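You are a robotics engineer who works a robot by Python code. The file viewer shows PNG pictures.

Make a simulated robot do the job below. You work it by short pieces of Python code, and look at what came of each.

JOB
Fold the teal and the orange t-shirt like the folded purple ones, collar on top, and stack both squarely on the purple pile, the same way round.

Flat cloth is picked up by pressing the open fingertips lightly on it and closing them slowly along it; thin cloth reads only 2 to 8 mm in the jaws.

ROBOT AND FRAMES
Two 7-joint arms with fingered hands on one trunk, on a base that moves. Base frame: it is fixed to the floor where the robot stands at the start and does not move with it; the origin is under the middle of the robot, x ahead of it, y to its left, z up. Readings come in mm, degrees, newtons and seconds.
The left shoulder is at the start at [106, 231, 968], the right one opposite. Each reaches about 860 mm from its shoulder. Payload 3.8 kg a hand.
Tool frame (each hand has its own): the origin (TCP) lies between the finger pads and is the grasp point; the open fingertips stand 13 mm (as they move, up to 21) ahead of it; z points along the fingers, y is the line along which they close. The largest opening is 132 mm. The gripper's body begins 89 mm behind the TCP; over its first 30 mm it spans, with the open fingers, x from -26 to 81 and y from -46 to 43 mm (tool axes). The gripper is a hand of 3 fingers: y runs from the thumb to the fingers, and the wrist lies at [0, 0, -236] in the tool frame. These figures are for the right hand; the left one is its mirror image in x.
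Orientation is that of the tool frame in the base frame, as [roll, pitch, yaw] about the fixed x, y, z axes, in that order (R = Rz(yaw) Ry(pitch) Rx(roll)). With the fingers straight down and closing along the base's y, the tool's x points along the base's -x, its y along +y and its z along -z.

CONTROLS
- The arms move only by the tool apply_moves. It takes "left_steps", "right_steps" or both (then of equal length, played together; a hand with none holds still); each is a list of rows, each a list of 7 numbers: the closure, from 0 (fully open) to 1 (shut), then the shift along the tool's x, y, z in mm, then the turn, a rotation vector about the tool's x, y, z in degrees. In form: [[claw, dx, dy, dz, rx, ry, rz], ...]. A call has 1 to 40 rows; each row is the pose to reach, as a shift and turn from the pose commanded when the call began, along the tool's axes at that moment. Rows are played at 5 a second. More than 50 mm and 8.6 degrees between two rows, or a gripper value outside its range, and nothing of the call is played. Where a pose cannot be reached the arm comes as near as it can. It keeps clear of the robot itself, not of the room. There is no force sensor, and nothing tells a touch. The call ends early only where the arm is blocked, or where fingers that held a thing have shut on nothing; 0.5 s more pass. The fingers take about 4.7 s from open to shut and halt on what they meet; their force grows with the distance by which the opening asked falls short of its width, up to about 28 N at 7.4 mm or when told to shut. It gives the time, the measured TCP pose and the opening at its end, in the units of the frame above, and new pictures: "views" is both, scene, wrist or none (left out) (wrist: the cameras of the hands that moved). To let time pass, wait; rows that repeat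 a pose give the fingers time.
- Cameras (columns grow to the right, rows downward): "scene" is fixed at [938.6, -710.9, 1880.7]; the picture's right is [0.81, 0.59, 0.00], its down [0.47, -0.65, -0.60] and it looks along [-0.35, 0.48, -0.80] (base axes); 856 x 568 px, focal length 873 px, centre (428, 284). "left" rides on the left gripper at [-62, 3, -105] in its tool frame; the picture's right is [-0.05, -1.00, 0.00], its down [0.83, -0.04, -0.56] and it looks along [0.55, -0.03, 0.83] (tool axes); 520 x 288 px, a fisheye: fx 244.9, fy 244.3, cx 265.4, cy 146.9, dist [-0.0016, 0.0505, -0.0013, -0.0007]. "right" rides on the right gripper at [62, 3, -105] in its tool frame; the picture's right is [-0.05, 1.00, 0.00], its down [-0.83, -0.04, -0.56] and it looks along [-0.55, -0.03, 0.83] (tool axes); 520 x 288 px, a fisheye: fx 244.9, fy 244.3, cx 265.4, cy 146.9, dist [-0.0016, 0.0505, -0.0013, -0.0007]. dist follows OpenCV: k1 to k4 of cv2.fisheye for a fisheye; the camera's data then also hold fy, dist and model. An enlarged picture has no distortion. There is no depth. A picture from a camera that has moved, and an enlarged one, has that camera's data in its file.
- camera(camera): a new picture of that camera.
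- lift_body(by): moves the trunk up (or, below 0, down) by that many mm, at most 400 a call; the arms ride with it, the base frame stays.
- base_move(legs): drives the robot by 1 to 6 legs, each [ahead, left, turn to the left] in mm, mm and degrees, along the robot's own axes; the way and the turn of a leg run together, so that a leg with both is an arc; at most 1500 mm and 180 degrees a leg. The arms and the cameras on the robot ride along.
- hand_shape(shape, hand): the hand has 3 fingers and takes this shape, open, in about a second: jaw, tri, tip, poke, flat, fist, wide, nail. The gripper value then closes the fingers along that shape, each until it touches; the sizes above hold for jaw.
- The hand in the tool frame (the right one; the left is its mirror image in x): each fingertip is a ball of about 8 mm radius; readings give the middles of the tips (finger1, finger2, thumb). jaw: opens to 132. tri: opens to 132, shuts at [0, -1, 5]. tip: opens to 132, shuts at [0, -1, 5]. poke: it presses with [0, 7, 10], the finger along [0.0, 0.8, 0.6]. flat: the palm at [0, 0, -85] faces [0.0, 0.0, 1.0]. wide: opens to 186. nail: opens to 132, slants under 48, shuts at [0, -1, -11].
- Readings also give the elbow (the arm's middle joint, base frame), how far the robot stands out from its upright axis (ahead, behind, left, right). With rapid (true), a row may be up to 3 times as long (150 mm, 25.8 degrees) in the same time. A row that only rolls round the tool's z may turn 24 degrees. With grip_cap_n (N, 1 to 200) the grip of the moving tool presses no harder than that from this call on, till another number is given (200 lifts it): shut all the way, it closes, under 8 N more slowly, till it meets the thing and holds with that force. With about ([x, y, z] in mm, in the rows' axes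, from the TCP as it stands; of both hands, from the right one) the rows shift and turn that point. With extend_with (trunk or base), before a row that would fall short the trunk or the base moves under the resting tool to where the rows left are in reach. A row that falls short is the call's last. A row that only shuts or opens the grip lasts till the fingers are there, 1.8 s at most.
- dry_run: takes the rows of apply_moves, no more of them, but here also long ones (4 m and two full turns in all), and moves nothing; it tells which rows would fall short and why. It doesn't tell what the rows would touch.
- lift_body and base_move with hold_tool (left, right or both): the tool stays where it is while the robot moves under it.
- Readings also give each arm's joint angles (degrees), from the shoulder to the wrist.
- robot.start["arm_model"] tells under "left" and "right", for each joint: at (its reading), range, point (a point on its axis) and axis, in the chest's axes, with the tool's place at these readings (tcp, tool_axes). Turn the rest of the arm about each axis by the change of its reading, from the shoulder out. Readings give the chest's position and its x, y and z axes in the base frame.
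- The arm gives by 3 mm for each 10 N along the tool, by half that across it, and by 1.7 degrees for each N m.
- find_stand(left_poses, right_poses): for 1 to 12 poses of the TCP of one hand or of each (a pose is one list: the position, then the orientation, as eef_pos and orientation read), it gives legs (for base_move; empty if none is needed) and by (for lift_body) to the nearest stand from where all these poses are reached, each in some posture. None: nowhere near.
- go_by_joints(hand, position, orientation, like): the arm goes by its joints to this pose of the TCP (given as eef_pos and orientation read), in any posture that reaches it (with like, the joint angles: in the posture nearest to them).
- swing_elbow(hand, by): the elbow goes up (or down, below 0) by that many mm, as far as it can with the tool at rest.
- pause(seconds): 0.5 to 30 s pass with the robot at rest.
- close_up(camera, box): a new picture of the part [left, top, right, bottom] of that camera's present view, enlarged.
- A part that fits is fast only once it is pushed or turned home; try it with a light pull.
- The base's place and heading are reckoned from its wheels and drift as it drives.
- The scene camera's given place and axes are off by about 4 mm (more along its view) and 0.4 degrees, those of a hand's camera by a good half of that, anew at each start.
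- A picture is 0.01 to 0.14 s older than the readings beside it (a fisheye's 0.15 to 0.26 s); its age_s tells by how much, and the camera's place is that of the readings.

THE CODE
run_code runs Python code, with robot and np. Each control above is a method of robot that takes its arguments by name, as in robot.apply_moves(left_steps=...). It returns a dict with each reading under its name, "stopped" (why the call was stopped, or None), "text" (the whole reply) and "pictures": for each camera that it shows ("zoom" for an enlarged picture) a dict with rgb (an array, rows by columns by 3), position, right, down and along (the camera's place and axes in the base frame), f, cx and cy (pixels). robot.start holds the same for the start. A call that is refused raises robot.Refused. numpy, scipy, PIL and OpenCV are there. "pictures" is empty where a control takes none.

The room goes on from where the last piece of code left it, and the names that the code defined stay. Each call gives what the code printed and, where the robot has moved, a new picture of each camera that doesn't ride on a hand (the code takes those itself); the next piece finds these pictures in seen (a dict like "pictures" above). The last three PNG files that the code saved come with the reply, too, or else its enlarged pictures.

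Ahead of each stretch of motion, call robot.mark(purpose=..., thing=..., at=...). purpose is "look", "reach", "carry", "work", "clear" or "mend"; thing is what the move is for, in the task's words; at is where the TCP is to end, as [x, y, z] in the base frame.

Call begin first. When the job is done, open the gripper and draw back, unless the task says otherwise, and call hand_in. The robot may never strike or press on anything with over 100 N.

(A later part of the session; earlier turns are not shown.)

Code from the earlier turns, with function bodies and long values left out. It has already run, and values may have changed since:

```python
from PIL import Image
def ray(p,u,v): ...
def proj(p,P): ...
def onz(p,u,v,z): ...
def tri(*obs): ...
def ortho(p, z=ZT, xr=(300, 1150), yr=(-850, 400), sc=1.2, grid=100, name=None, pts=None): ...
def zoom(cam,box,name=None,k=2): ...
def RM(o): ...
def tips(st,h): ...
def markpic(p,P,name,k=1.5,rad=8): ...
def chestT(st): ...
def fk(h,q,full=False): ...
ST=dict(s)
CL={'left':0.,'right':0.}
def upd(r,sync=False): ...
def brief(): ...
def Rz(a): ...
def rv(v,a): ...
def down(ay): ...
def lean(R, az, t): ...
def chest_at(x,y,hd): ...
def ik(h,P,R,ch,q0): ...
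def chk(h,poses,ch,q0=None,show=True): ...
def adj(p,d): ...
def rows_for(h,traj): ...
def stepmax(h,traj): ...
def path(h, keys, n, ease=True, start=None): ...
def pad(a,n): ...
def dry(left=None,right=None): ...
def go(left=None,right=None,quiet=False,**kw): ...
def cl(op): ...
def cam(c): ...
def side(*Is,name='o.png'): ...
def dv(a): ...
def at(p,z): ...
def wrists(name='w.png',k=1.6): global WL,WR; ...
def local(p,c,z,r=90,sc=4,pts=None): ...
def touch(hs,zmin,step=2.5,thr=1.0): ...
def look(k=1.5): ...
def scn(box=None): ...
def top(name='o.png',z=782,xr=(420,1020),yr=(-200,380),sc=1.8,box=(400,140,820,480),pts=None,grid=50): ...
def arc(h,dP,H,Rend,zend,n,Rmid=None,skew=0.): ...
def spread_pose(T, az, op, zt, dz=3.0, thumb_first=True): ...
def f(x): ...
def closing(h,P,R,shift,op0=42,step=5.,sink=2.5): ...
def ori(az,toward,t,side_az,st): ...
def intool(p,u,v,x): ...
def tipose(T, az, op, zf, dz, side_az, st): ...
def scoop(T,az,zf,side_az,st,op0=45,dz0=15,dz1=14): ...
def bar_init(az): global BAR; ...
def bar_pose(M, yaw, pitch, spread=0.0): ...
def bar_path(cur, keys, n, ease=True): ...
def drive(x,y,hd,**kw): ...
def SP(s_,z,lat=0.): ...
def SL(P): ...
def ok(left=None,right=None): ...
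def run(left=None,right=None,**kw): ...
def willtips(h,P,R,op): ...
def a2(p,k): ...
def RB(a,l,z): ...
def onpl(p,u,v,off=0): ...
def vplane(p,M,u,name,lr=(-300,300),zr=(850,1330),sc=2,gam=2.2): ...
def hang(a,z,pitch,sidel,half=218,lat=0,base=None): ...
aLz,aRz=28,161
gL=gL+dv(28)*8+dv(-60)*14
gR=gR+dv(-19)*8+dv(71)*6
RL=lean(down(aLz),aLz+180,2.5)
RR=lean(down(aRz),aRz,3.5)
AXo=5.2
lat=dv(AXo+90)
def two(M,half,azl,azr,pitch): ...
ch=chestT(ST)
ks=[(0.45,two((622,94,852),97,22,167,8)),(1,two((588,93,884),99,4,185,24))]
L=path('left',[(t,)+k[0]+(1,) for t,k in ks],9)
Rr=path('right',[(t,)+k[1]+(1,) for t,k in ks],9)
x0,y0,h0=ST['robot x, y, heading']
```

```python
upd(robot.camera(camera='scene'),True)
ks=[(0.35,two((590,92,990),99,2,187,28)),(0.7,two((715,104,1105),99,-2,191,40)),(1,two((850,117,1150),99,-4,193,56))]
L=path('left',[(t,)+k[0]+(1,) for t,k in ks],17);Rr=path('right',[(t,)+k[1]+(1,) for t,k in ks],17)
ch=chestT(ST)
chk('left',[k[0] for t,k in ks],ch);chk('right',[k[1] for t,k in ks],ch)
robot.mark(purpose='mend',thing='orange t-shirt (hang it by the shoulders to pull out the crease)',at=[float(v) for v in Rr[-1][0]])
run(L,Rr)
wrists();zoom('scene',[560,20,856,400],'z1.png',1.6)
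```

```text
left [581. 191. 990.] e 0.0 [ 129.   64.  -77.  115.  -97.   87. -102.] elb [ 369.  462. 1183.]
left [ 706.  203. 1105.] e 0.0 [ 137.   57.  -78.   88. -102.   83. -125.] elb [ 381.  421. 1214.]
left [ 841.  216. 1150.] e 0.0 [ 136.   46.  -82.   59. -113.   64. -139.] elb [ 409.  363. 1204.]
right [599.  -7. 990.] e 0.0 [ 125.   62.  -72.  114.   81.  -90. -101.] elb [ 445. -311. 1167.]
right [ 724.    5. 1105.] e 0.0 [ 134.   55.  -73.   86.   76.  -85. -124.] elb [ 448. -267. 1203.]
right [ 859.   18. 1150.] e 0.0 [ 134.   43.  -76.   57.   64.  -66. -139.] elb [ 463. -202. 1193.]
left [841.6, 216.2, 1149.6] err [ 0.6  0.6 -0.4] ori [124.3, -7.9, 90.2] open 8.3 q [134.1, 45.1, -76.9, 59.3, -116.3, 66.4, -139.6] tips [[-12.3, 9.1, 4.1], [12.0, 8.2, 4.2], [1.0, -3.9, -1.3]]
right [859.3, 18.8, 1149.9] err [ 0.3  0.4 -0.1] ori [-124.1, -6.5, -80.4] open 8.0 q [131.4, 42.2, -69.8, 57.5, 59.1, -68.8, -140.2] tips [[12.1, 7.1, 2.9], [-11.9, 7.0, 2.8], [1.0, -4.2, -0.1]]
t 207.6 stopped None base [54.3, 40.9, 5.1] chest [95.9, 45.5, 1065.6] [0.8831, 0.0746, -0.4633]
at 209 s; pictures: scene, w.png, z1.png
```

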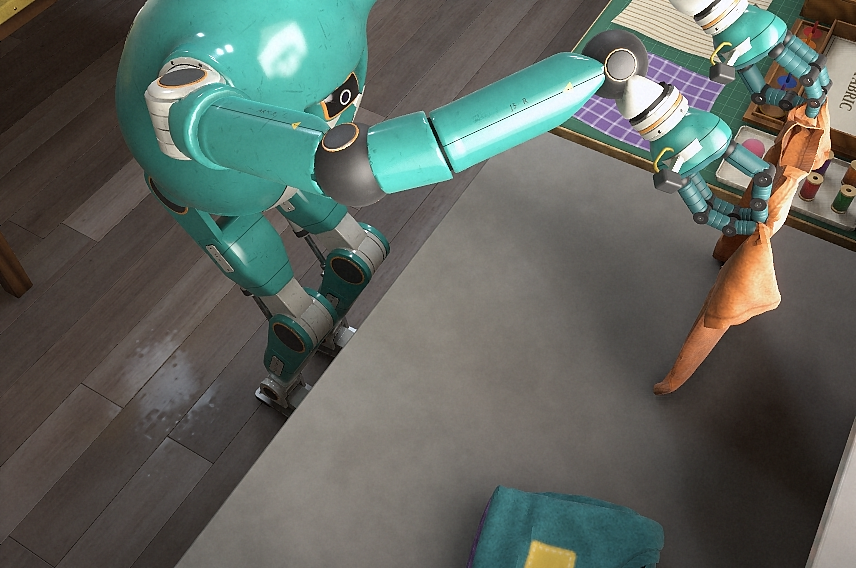

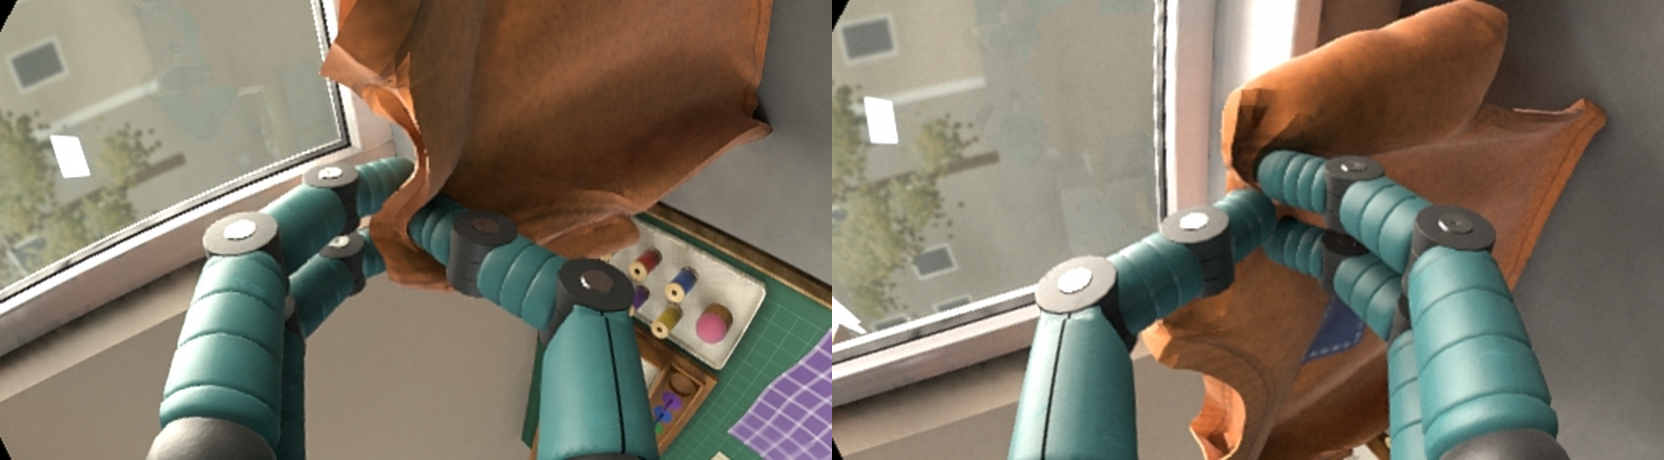

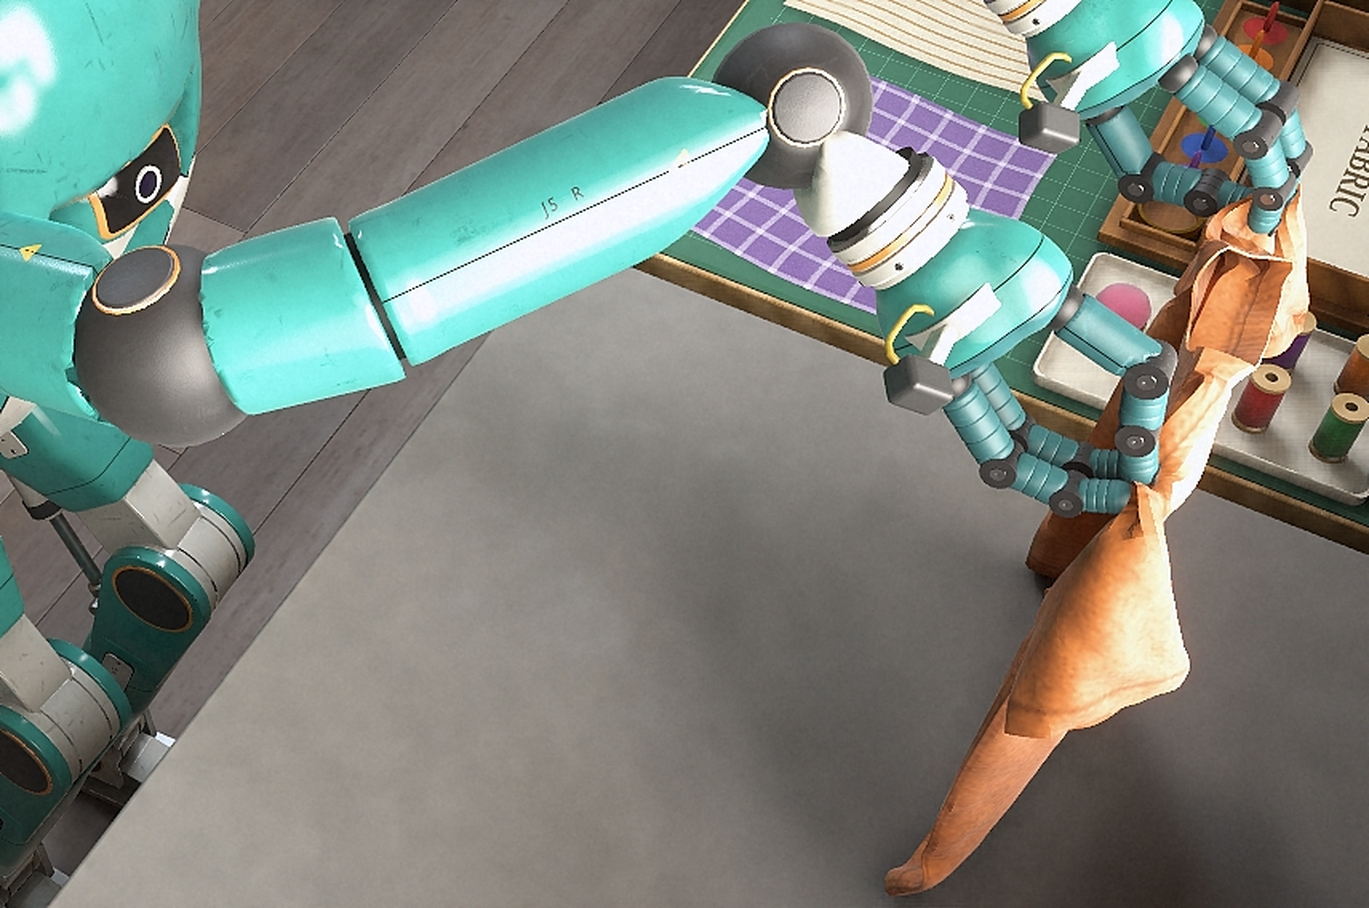

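```python
ks=[(0.13,two((868,119,1205),99,-4,193,63)),(0.2,two((872,119,1205),99,-4,193,63)),(0.32,two((846,117,1155),99,-4,193,58)),(0.44,two((796,112,1092),99,-5,194,52)),(0.72,two((645,98,945),99,-7,196,40)),(1,two((520,87,845),99,-9,198,32))]
L=path('left',[(t,)+k[0]+(1,) for t,k in ks],24,ease=False);Rr=path('right',[(t,)+k[1]+(1,) for t,k in ks],24,ease=False)
print(stepmax('left',L))
robot.mark(purpose='work',thing='orange t-shirt (lay it out face down by the shoulders)',at=[478,-16,812])
run(L,Rr)
wrists();p=top(xr=(360,960),yr=(-220,400),sc=1.7);zoom('scene',[420,130,720,400],'z1.png',1.6)
```

```text
(np.float64(33.1), np.float64(2.2))
left [510.7, 185.9, 844.8] err [-0.3  0.3 -0.2] ori [149.0, -7.4, 83.2] open 8.1 q [114.0, 60.9, -85.4, 136.3, -123.2, 85.7, -88.6] tips [[-12.3, 9.1, 4.1], [12.0, 8.2, 4.2], [1.0, -3.9, -1.3]]
right [528.2, -11.6, 844.6] err [-0.8 -0.  -0.4] ori [-148.7, -6.9, -74.1] open 7.8 q [108.8, 57.9, -79.0, 135.1, 55.7, -90.5, -89.6] tips [[12.1, 7.1, 2.9], [-11.9, 7.0, 2.8], [1.0, -4.2, -0.1]]
t 214.4 stopped None base [54.3, 40.9, 5.1] chest [95.8, 45.4, 1065.6] [0.8831, 0.0746, -0.4632]
at 215 s; pictures: scene, w.png, o.png, z1.png
```

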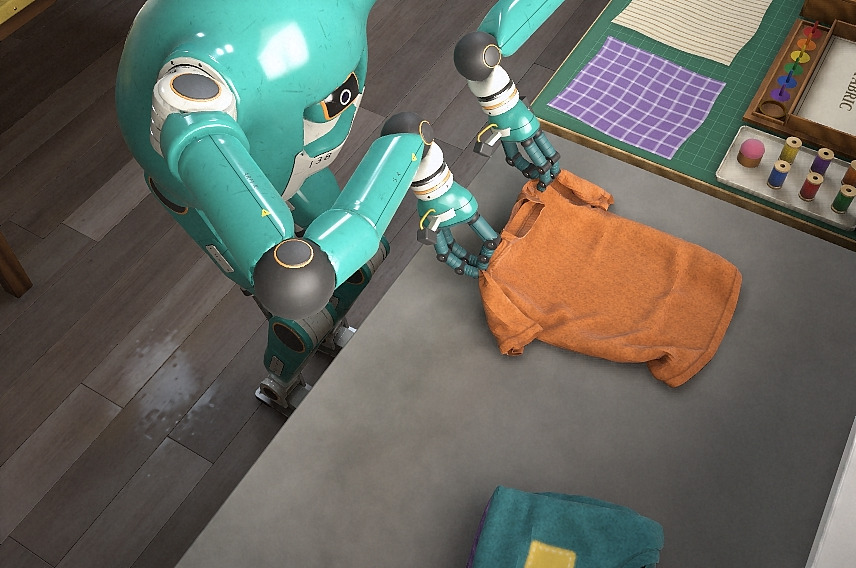

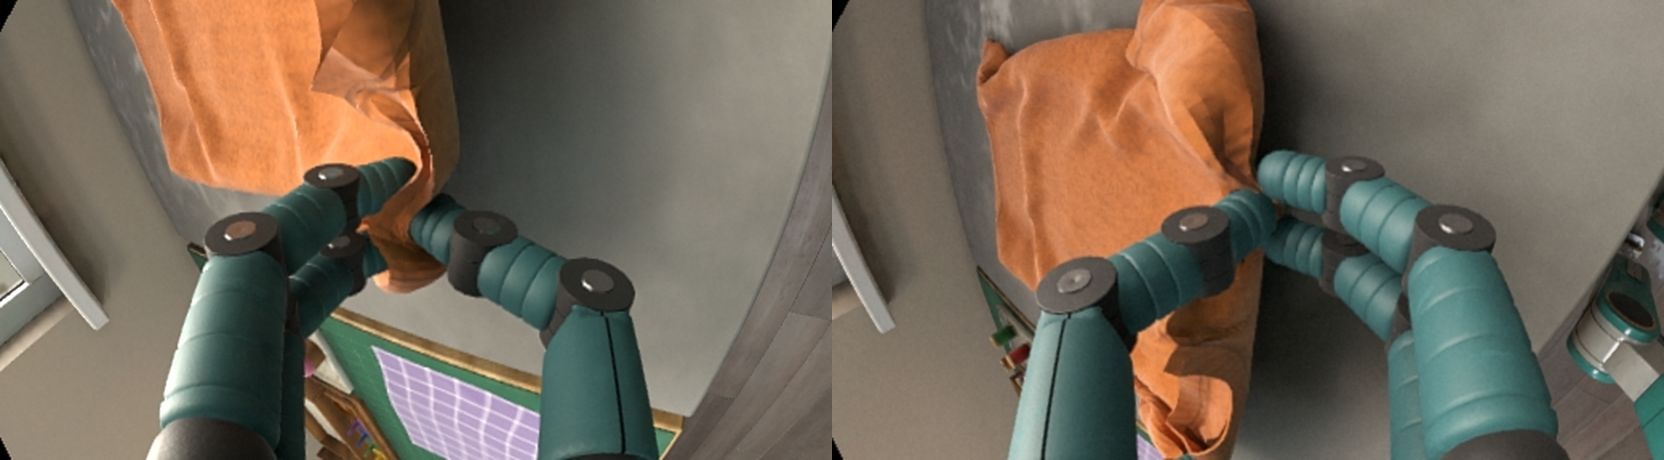

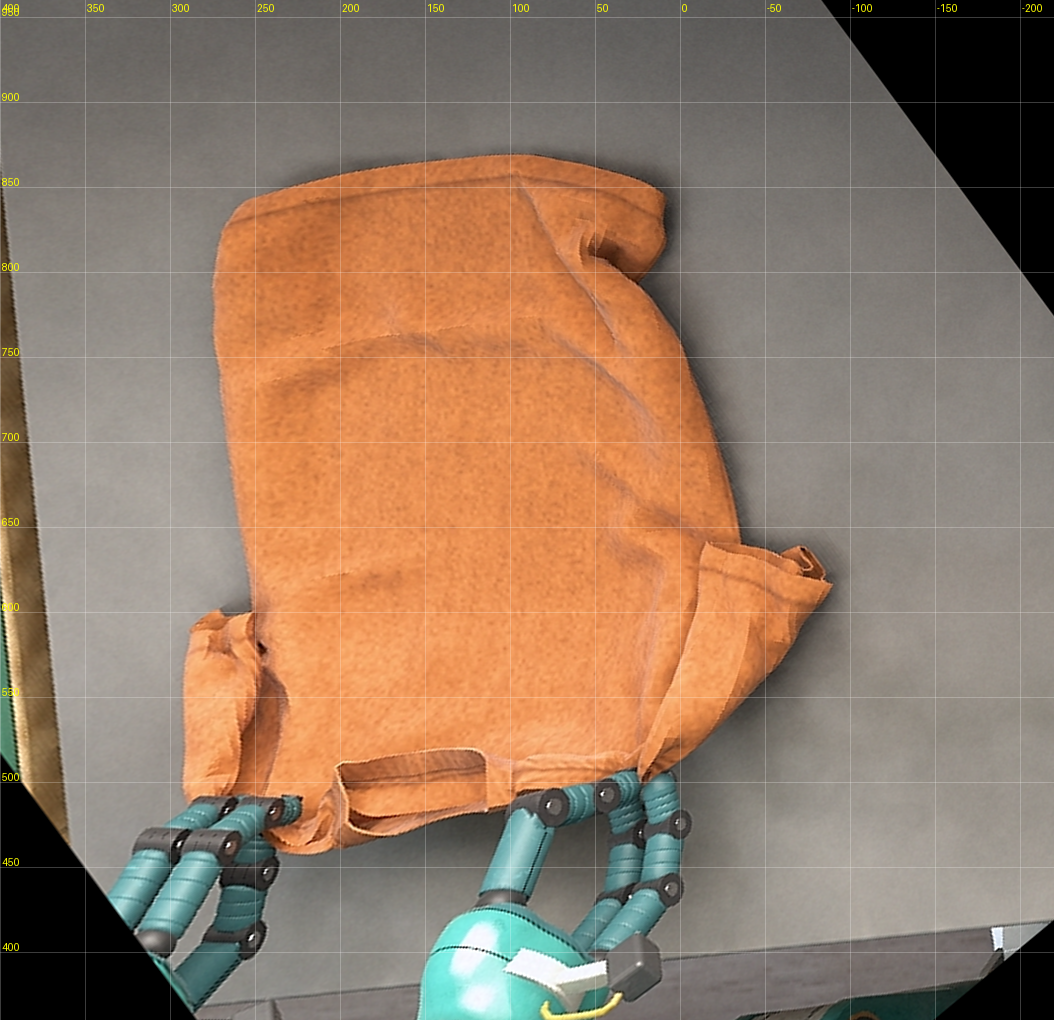

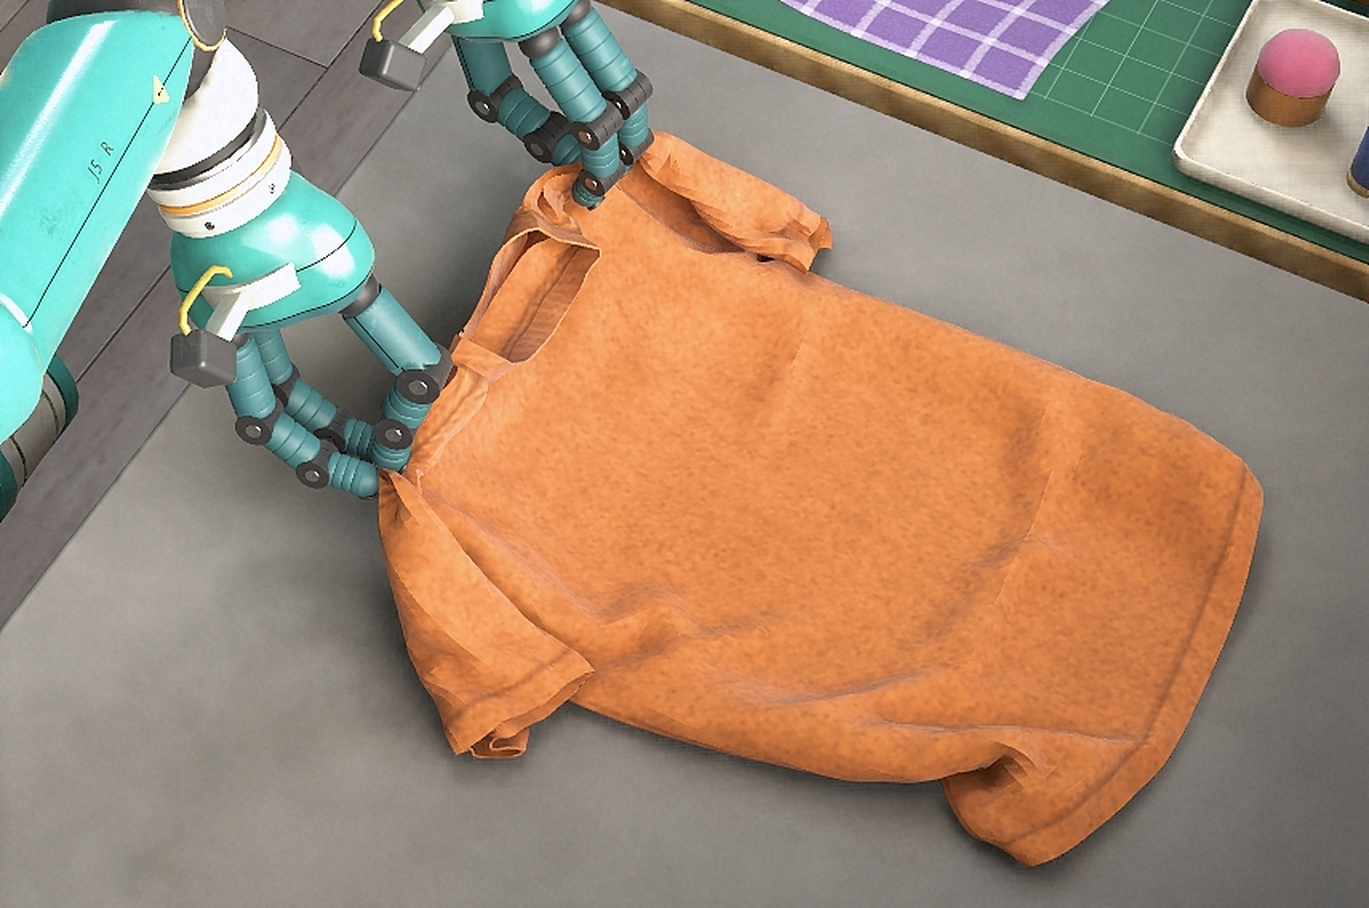

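```python
zoom('scene',[620,320,730,400],'z1.png',1.5)
a=zoom('right',[70,5,150,85]);b=zoom('left',[60,50,160,150])
side(*[Image.fromarray(p['rgb']).resize((800,800),Image.LANCZOS) for p in(a,b)],name='w.png')
zoom('scene',[660,220,770,310],'z2.png',1.2)
```

```text
at 215 s; pictures: z1.png, w.png, z2.png
```

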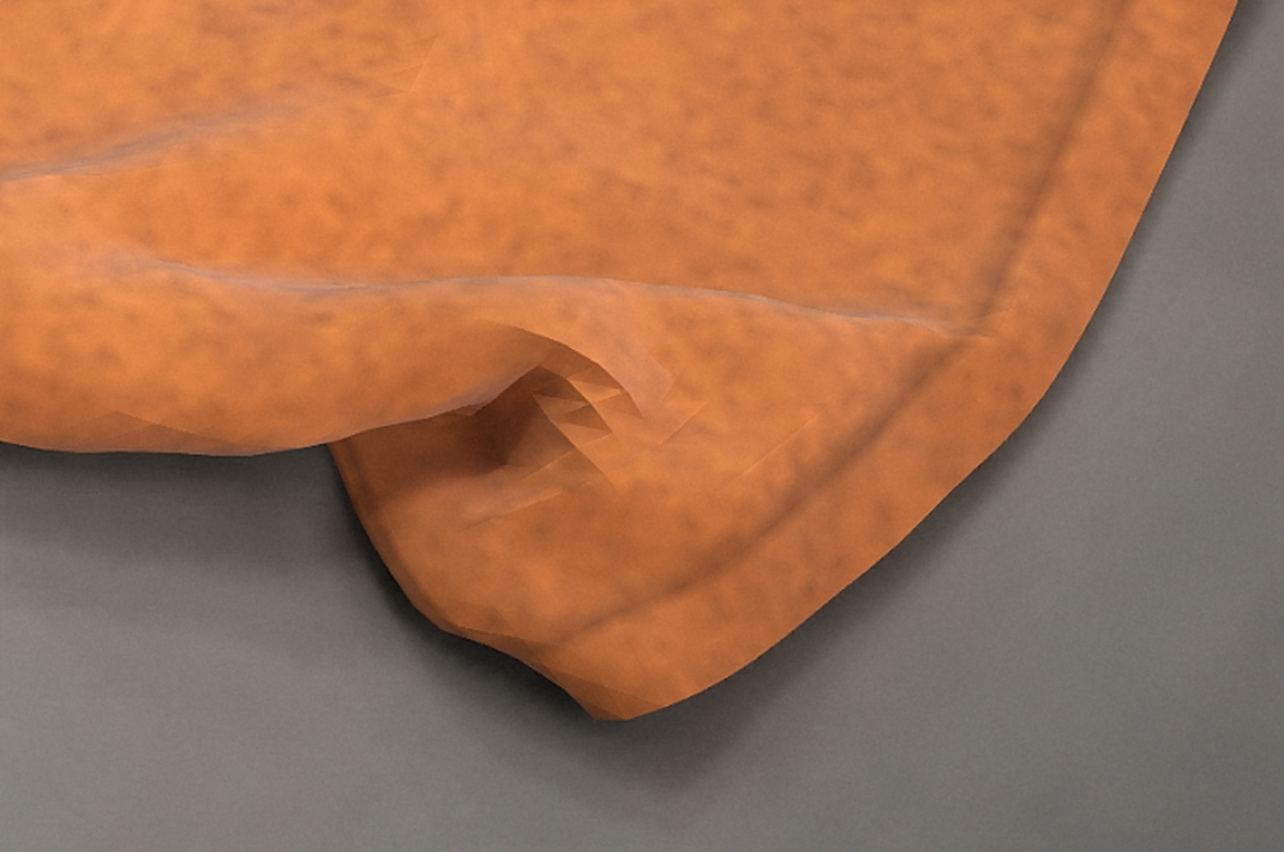

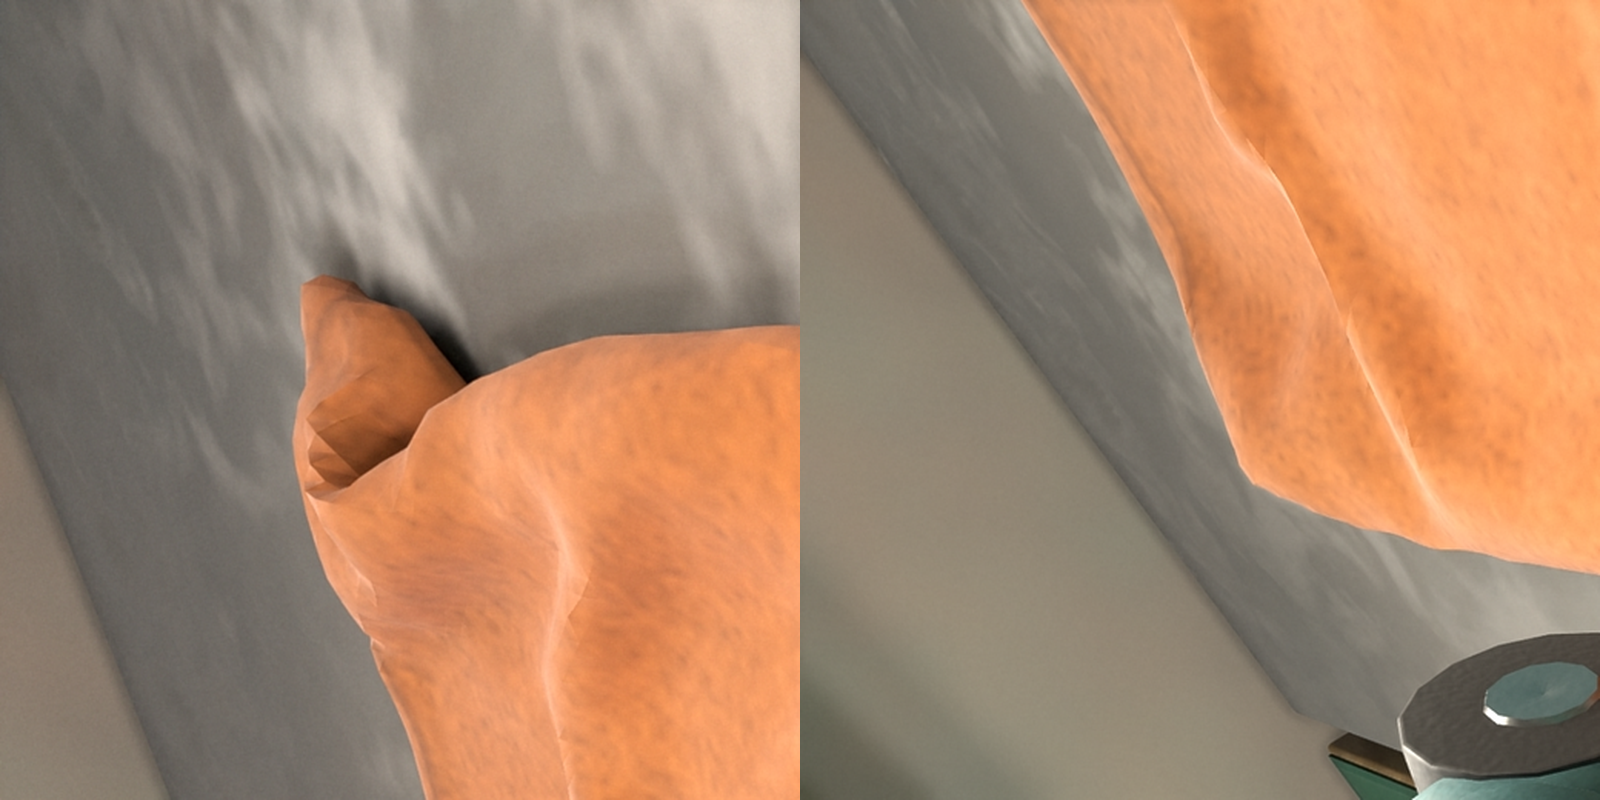

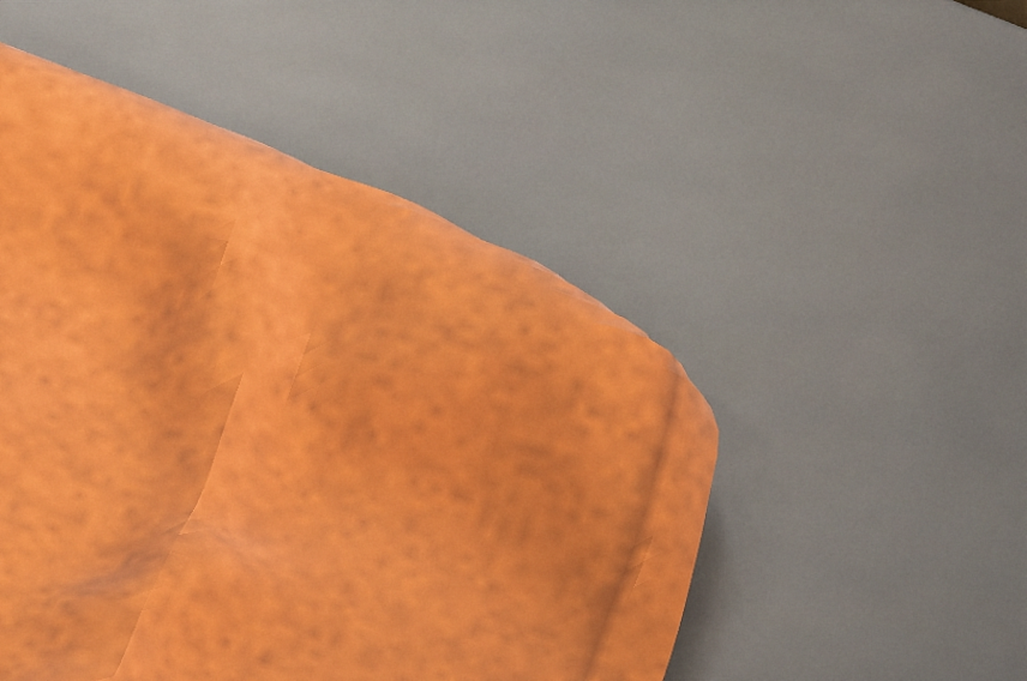

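```python
ks=[(1,two((480,84,806),99,2,188,18))]
L=path('left',[(t,)+k[0]+(1,) for t,k in ks],6);Rr=path('right',[(t,k[1][0]+[0,0,2.5],k[1][1],1) for t,k in ks],6)
run(L,Rr,quiet=True)
CL['left']=CL['right']=cl(9)
robot.mark(purpose='clear',thing='orange t-shirt (shoulders)',at=[450,-25,865])
ks=[(0.33,two((466,83,803),99,2,188,7),26),(0.7,two((428,79,802),99,2,188,0),28),(1,two((445,81,865),108,2,188,0),34)]
L=path('left',[(t,)+k[0]+(cl(o),) for t,k,o in ks],14,ease=False);Rr=path('right',[(t,k[1][0]+[0,0,2.5],k[1][1],cl(o)) for t,k,o in ks],14,ease=False)
run(L,Rr)
wrists();p=top(xr=(360,960),yr=(-220,400),sc=1.7);zoom('scene',[400,130,700,400],'z1.png',1.6)
```

```text
left [435.2, 188.9, 865.2] err [-0.   0.3  0.2] ori [179.9, -0.3, 91.9] open 34.4 q [115.5, 64.4, -76.7, 127.6, -82.6, 85.3, -94.1] tips [[-12.0, 24.8, 5.0], [12.2, 25.2, 4.8], [0.0, -26.2, 4.2]]
right [455.1, -26.5, 867.6] err [0.3 0.1 0.1] ori [179.9, -0.1, -82.1] open 33.0 q [109.4, 60.6, -68.5, 126.0, 95.7, -91.2, -92.7] tips [[12.4, 25.1, 4.9], [-11.9, 25.0, 5.0], [-0.6, -26.5, 4.2]]
t 219.8 stopped None base [54.3, 40.9, 5.1] chest [95.6, 45.3, 1066.3] [0.8834, 0.0746, -0.4627]
at 220 s; pictures: scene, w.png, o.png, z1.png
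```

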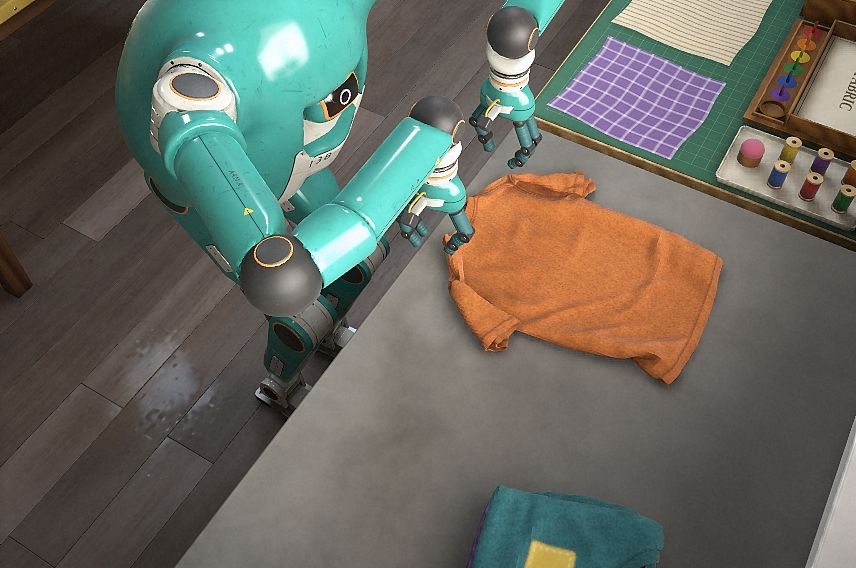

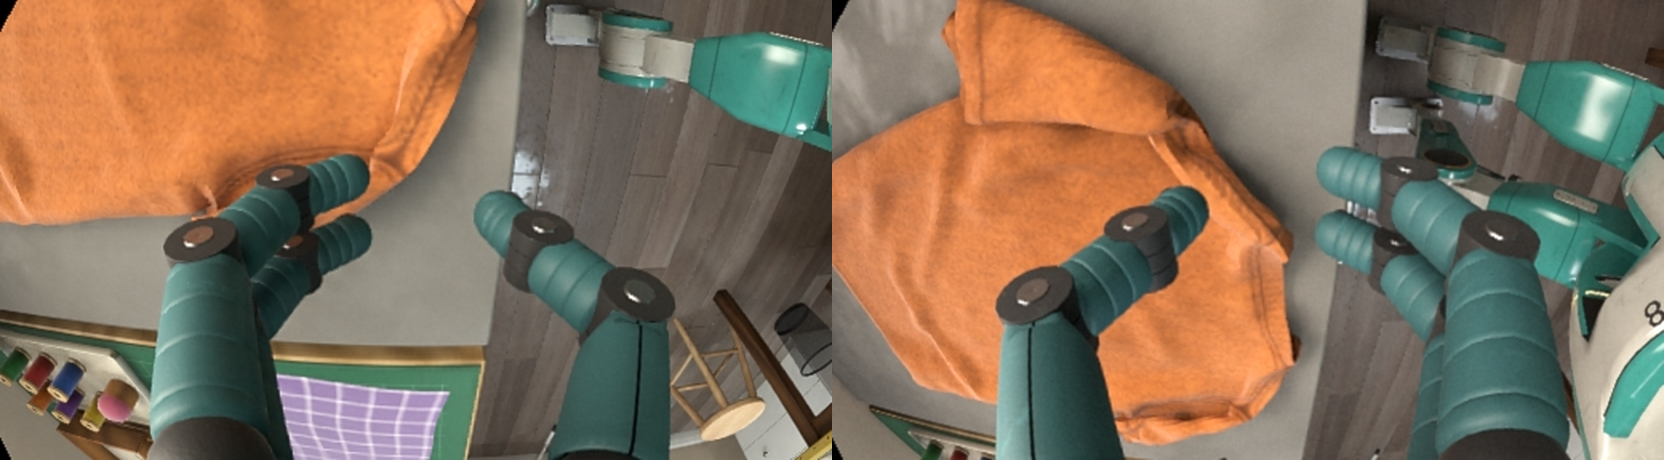

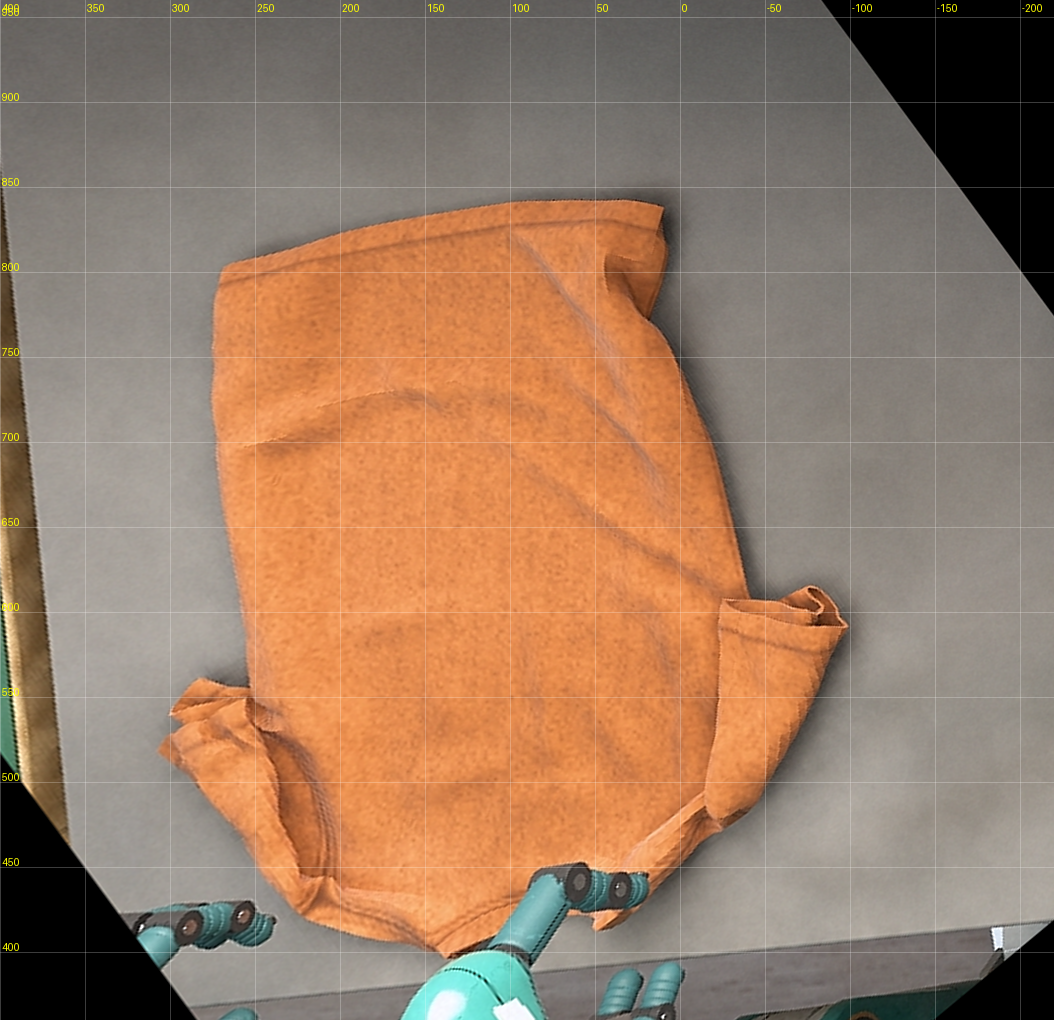

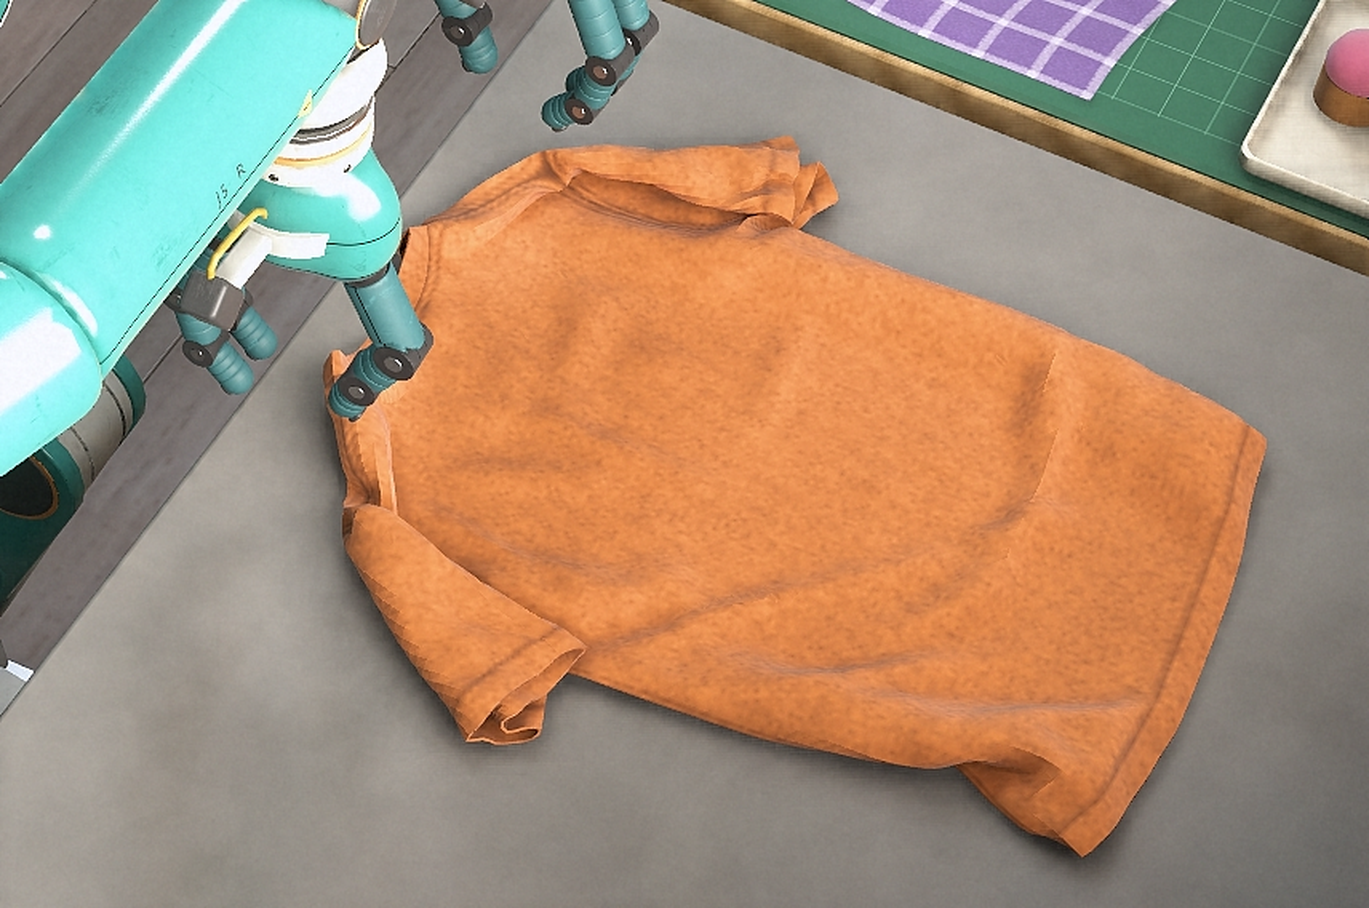

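```python
aLz,aRz=108,96
gL=np.array([528,247,0.]);gR=np.array([591,-51,0.])
RL=lean(down(aLz),aLz,4);RR=lean(down(aRz),aRz+180,4)
robot.mark(purpose='reach',thing='orange t-shirt (both sleeves, to spread them)',at=[float(v) for v in at(gR,805)])
L=path('left',[(0.75,at(gL+[-8,-4,0],862),lean(down(90),90,3),cl(40)),(1,at(gL,842),RL,cl(40))],16)
Rr=path('right',[(0.75,at(gR+[-12,2,0],865),lean(down(112),292,3),cl(40)),(1,at(gR,845),RR,cl(40))],16)
run(L,Rr)
wrists();side(local(WL,gL,800,pts=tips(ST,'left')),local(WR,gR,802,pts=tips(ST,'right')));zoom('scene',[400,130,700,400],'z1.png',1.6)
```

```text
step too long left 11.2 9.0
Traceback (most recent call last):
  File "code101", line 7, in <module>
    run(L,Rr)
    ~~~^^^^^^
  File "code64", line 12, in run
    if not ok(left,right): raise RuntimeError('not played')
                           ^^^^^^^^^^^^^^^^^^^^^^^^^^^^^^^^
RuntimeError: not played
at 220 s; pictures: none, as the robot has not moved
```

```python
L=path('left',[(0.75,at(gL+[-8,-4,0],862),lean(down(86),90,3),cl(40)),(1,at(gL,842),RL,cl(40))],17)
Rr=path('right',[(0.75,at(gR+[-12,2,0],865),lean(down(115),292,3),cl(40)),(1,at(gR,845),RR,cl(40))],17)
run(L,Rr)
wrists();side(local(WL,gL,800,pts=tips(ST,'left')),local(WR,gR,802,pts=tips(ST,'right')));zoom('scene',[400,130,700,400],'z1.png',1.6)
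```

```text
left [528.3, 247.5, 842.0] err [0.3 0.5 0. ] ori [176.1, -0.1, -162.2] open 39.1 q [114.7, 64.7, -82.9, 107.7, -84.1, 85.5, -9.1] tips [[-11.8, 26.8, 4.4], [12.3, 26.9, 4.7], [0.5, -28.9, 4.5]]
right [590.9, -50.9, 844.4] err [-0.1  0.1 -0.6] ori [-176.0, 0.1, -174.0] open 37.7 q [110.0, 56.6, -74.3, 97.8, 91.1, -91.8, -25.4] tips [[12.0, 27.2, 4.7], [-12.2, 27.5, 4.2], [-0.2, -28.3, 4.2]]
t 223.6 stopped None base [54.3, 40.9, 5.1] chest [95.6, 45.4, 1066.4] [0.8835, 0.0746, -0.4625]
at 224 s; pictures: scene, w.png, o.png, z1.png
```

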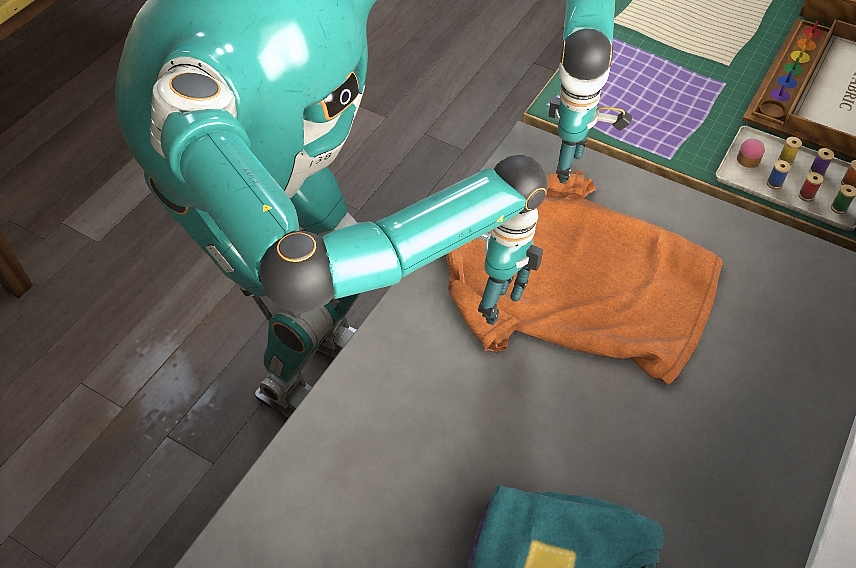

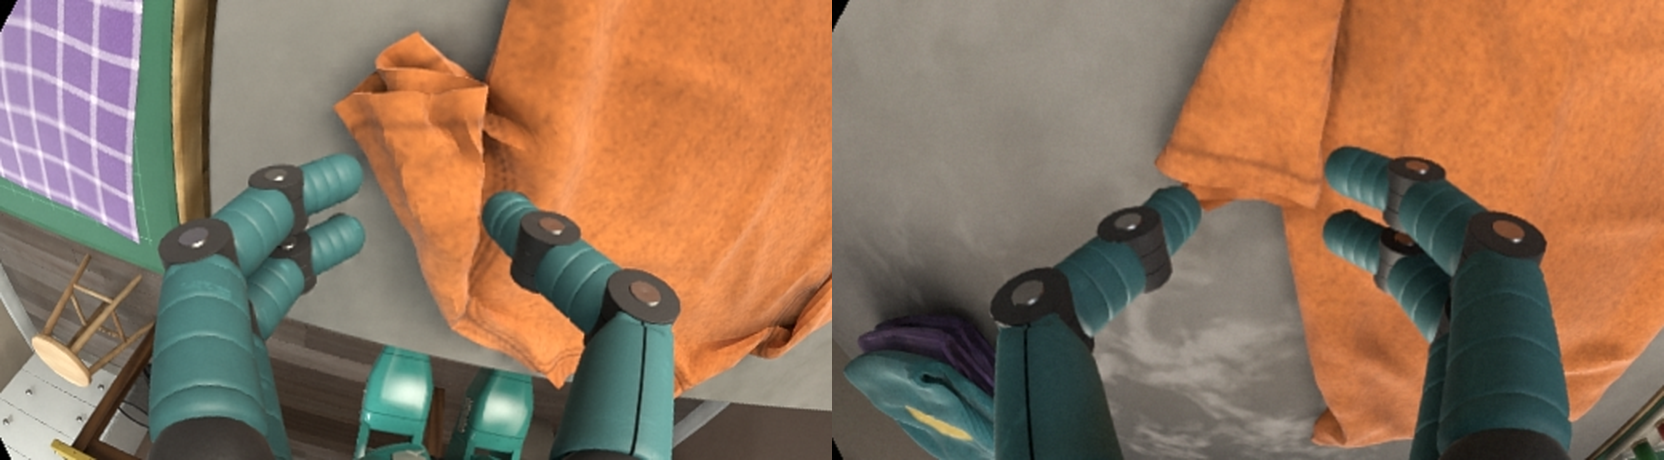

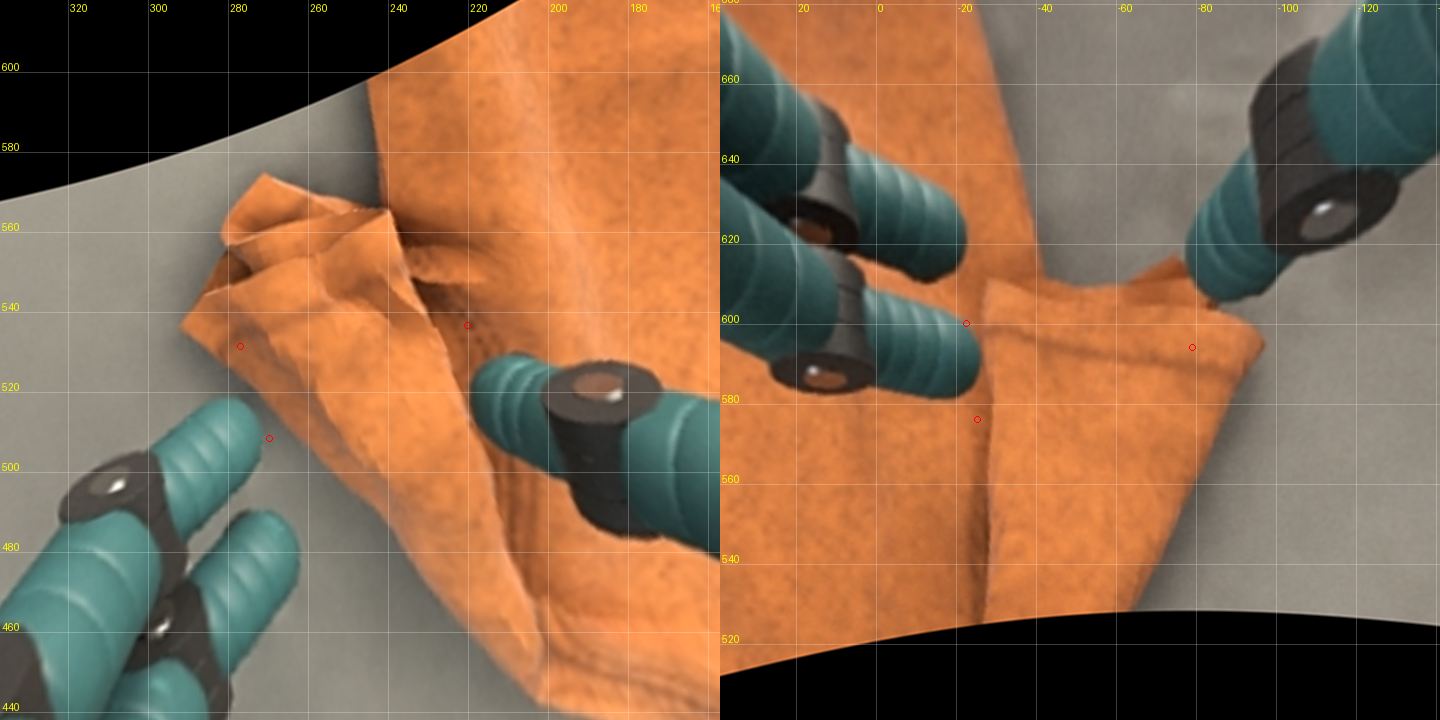

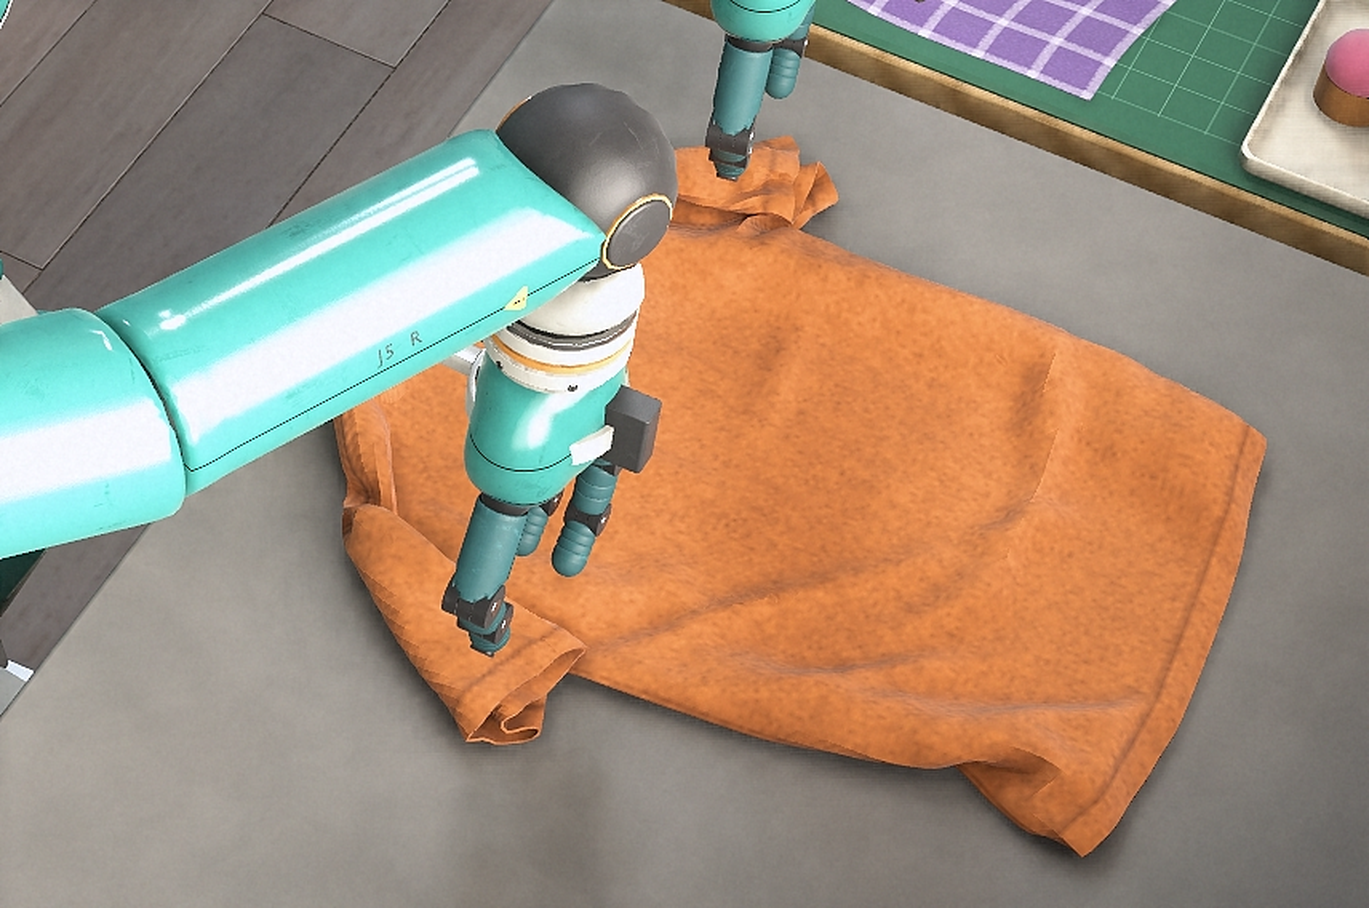

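```python
aLz,aRz=114,91
RL=lean(down(aLz),aLz,6);RR=lean(down(aRz),aRz+180,4)
gL=np.array([535,241,0.]);gR=np.array([586,-43,0.])
print(willtips('left',at(gL,806),RL,30).round(1),willtips('right',at(gR,806.5),RR,38).round(1))
run(path('left',[(0.5,at(gL+[0,-2,0],826),RL,cl(30)),(1,at(gL,806),RL,cl(30))],5),path('right',[(0.5,at(gR,826),RR,cl(38)),(1,at(gR,806.5),RR,cl(38))],5))
look()
```

```text
[[514.4 257.9 803.5]
 [536.3 267.6 803.5]
 [544.3 220.1 799.6]] [[573.5 -16.2 799.6]
 [597.5 -15.8 799.6]
 [586.5 -70.6 804.4]]
left [535.0, 241.1, 806.0] err [0.  0.1 0. ] ori [173.9, 0.1, -155.9] open 30.1 q [113.2, 60.2, -86.4, 104.1, -86.7, 83.7, -2.3] tips [[-12.1, 22.8, 4.7], [11.9, 23.3, 5.3], [0.3, -24.7, 4.6]]
right [585.9, -42.5, 806.5] err [-0.1  0.5 -0. ] ori [-175.9, 0.1, -178.8] open 37.7 q [106.8, 54.3, -75.7, 97.7, 87.9, -88.9, -19.2] tips [[12.0, 27.2, 4.7], [-12.2, 27.5, 4.2], [-0.2, -28.3, 4.2]]
t 225.1 stopped None base [54.3, 40.9, 5.1] chest [95.5, 45.3, 1066.5] [0.8836, 0.0746, -0.4623]
at 225 s; pictures: scene, w.png
```

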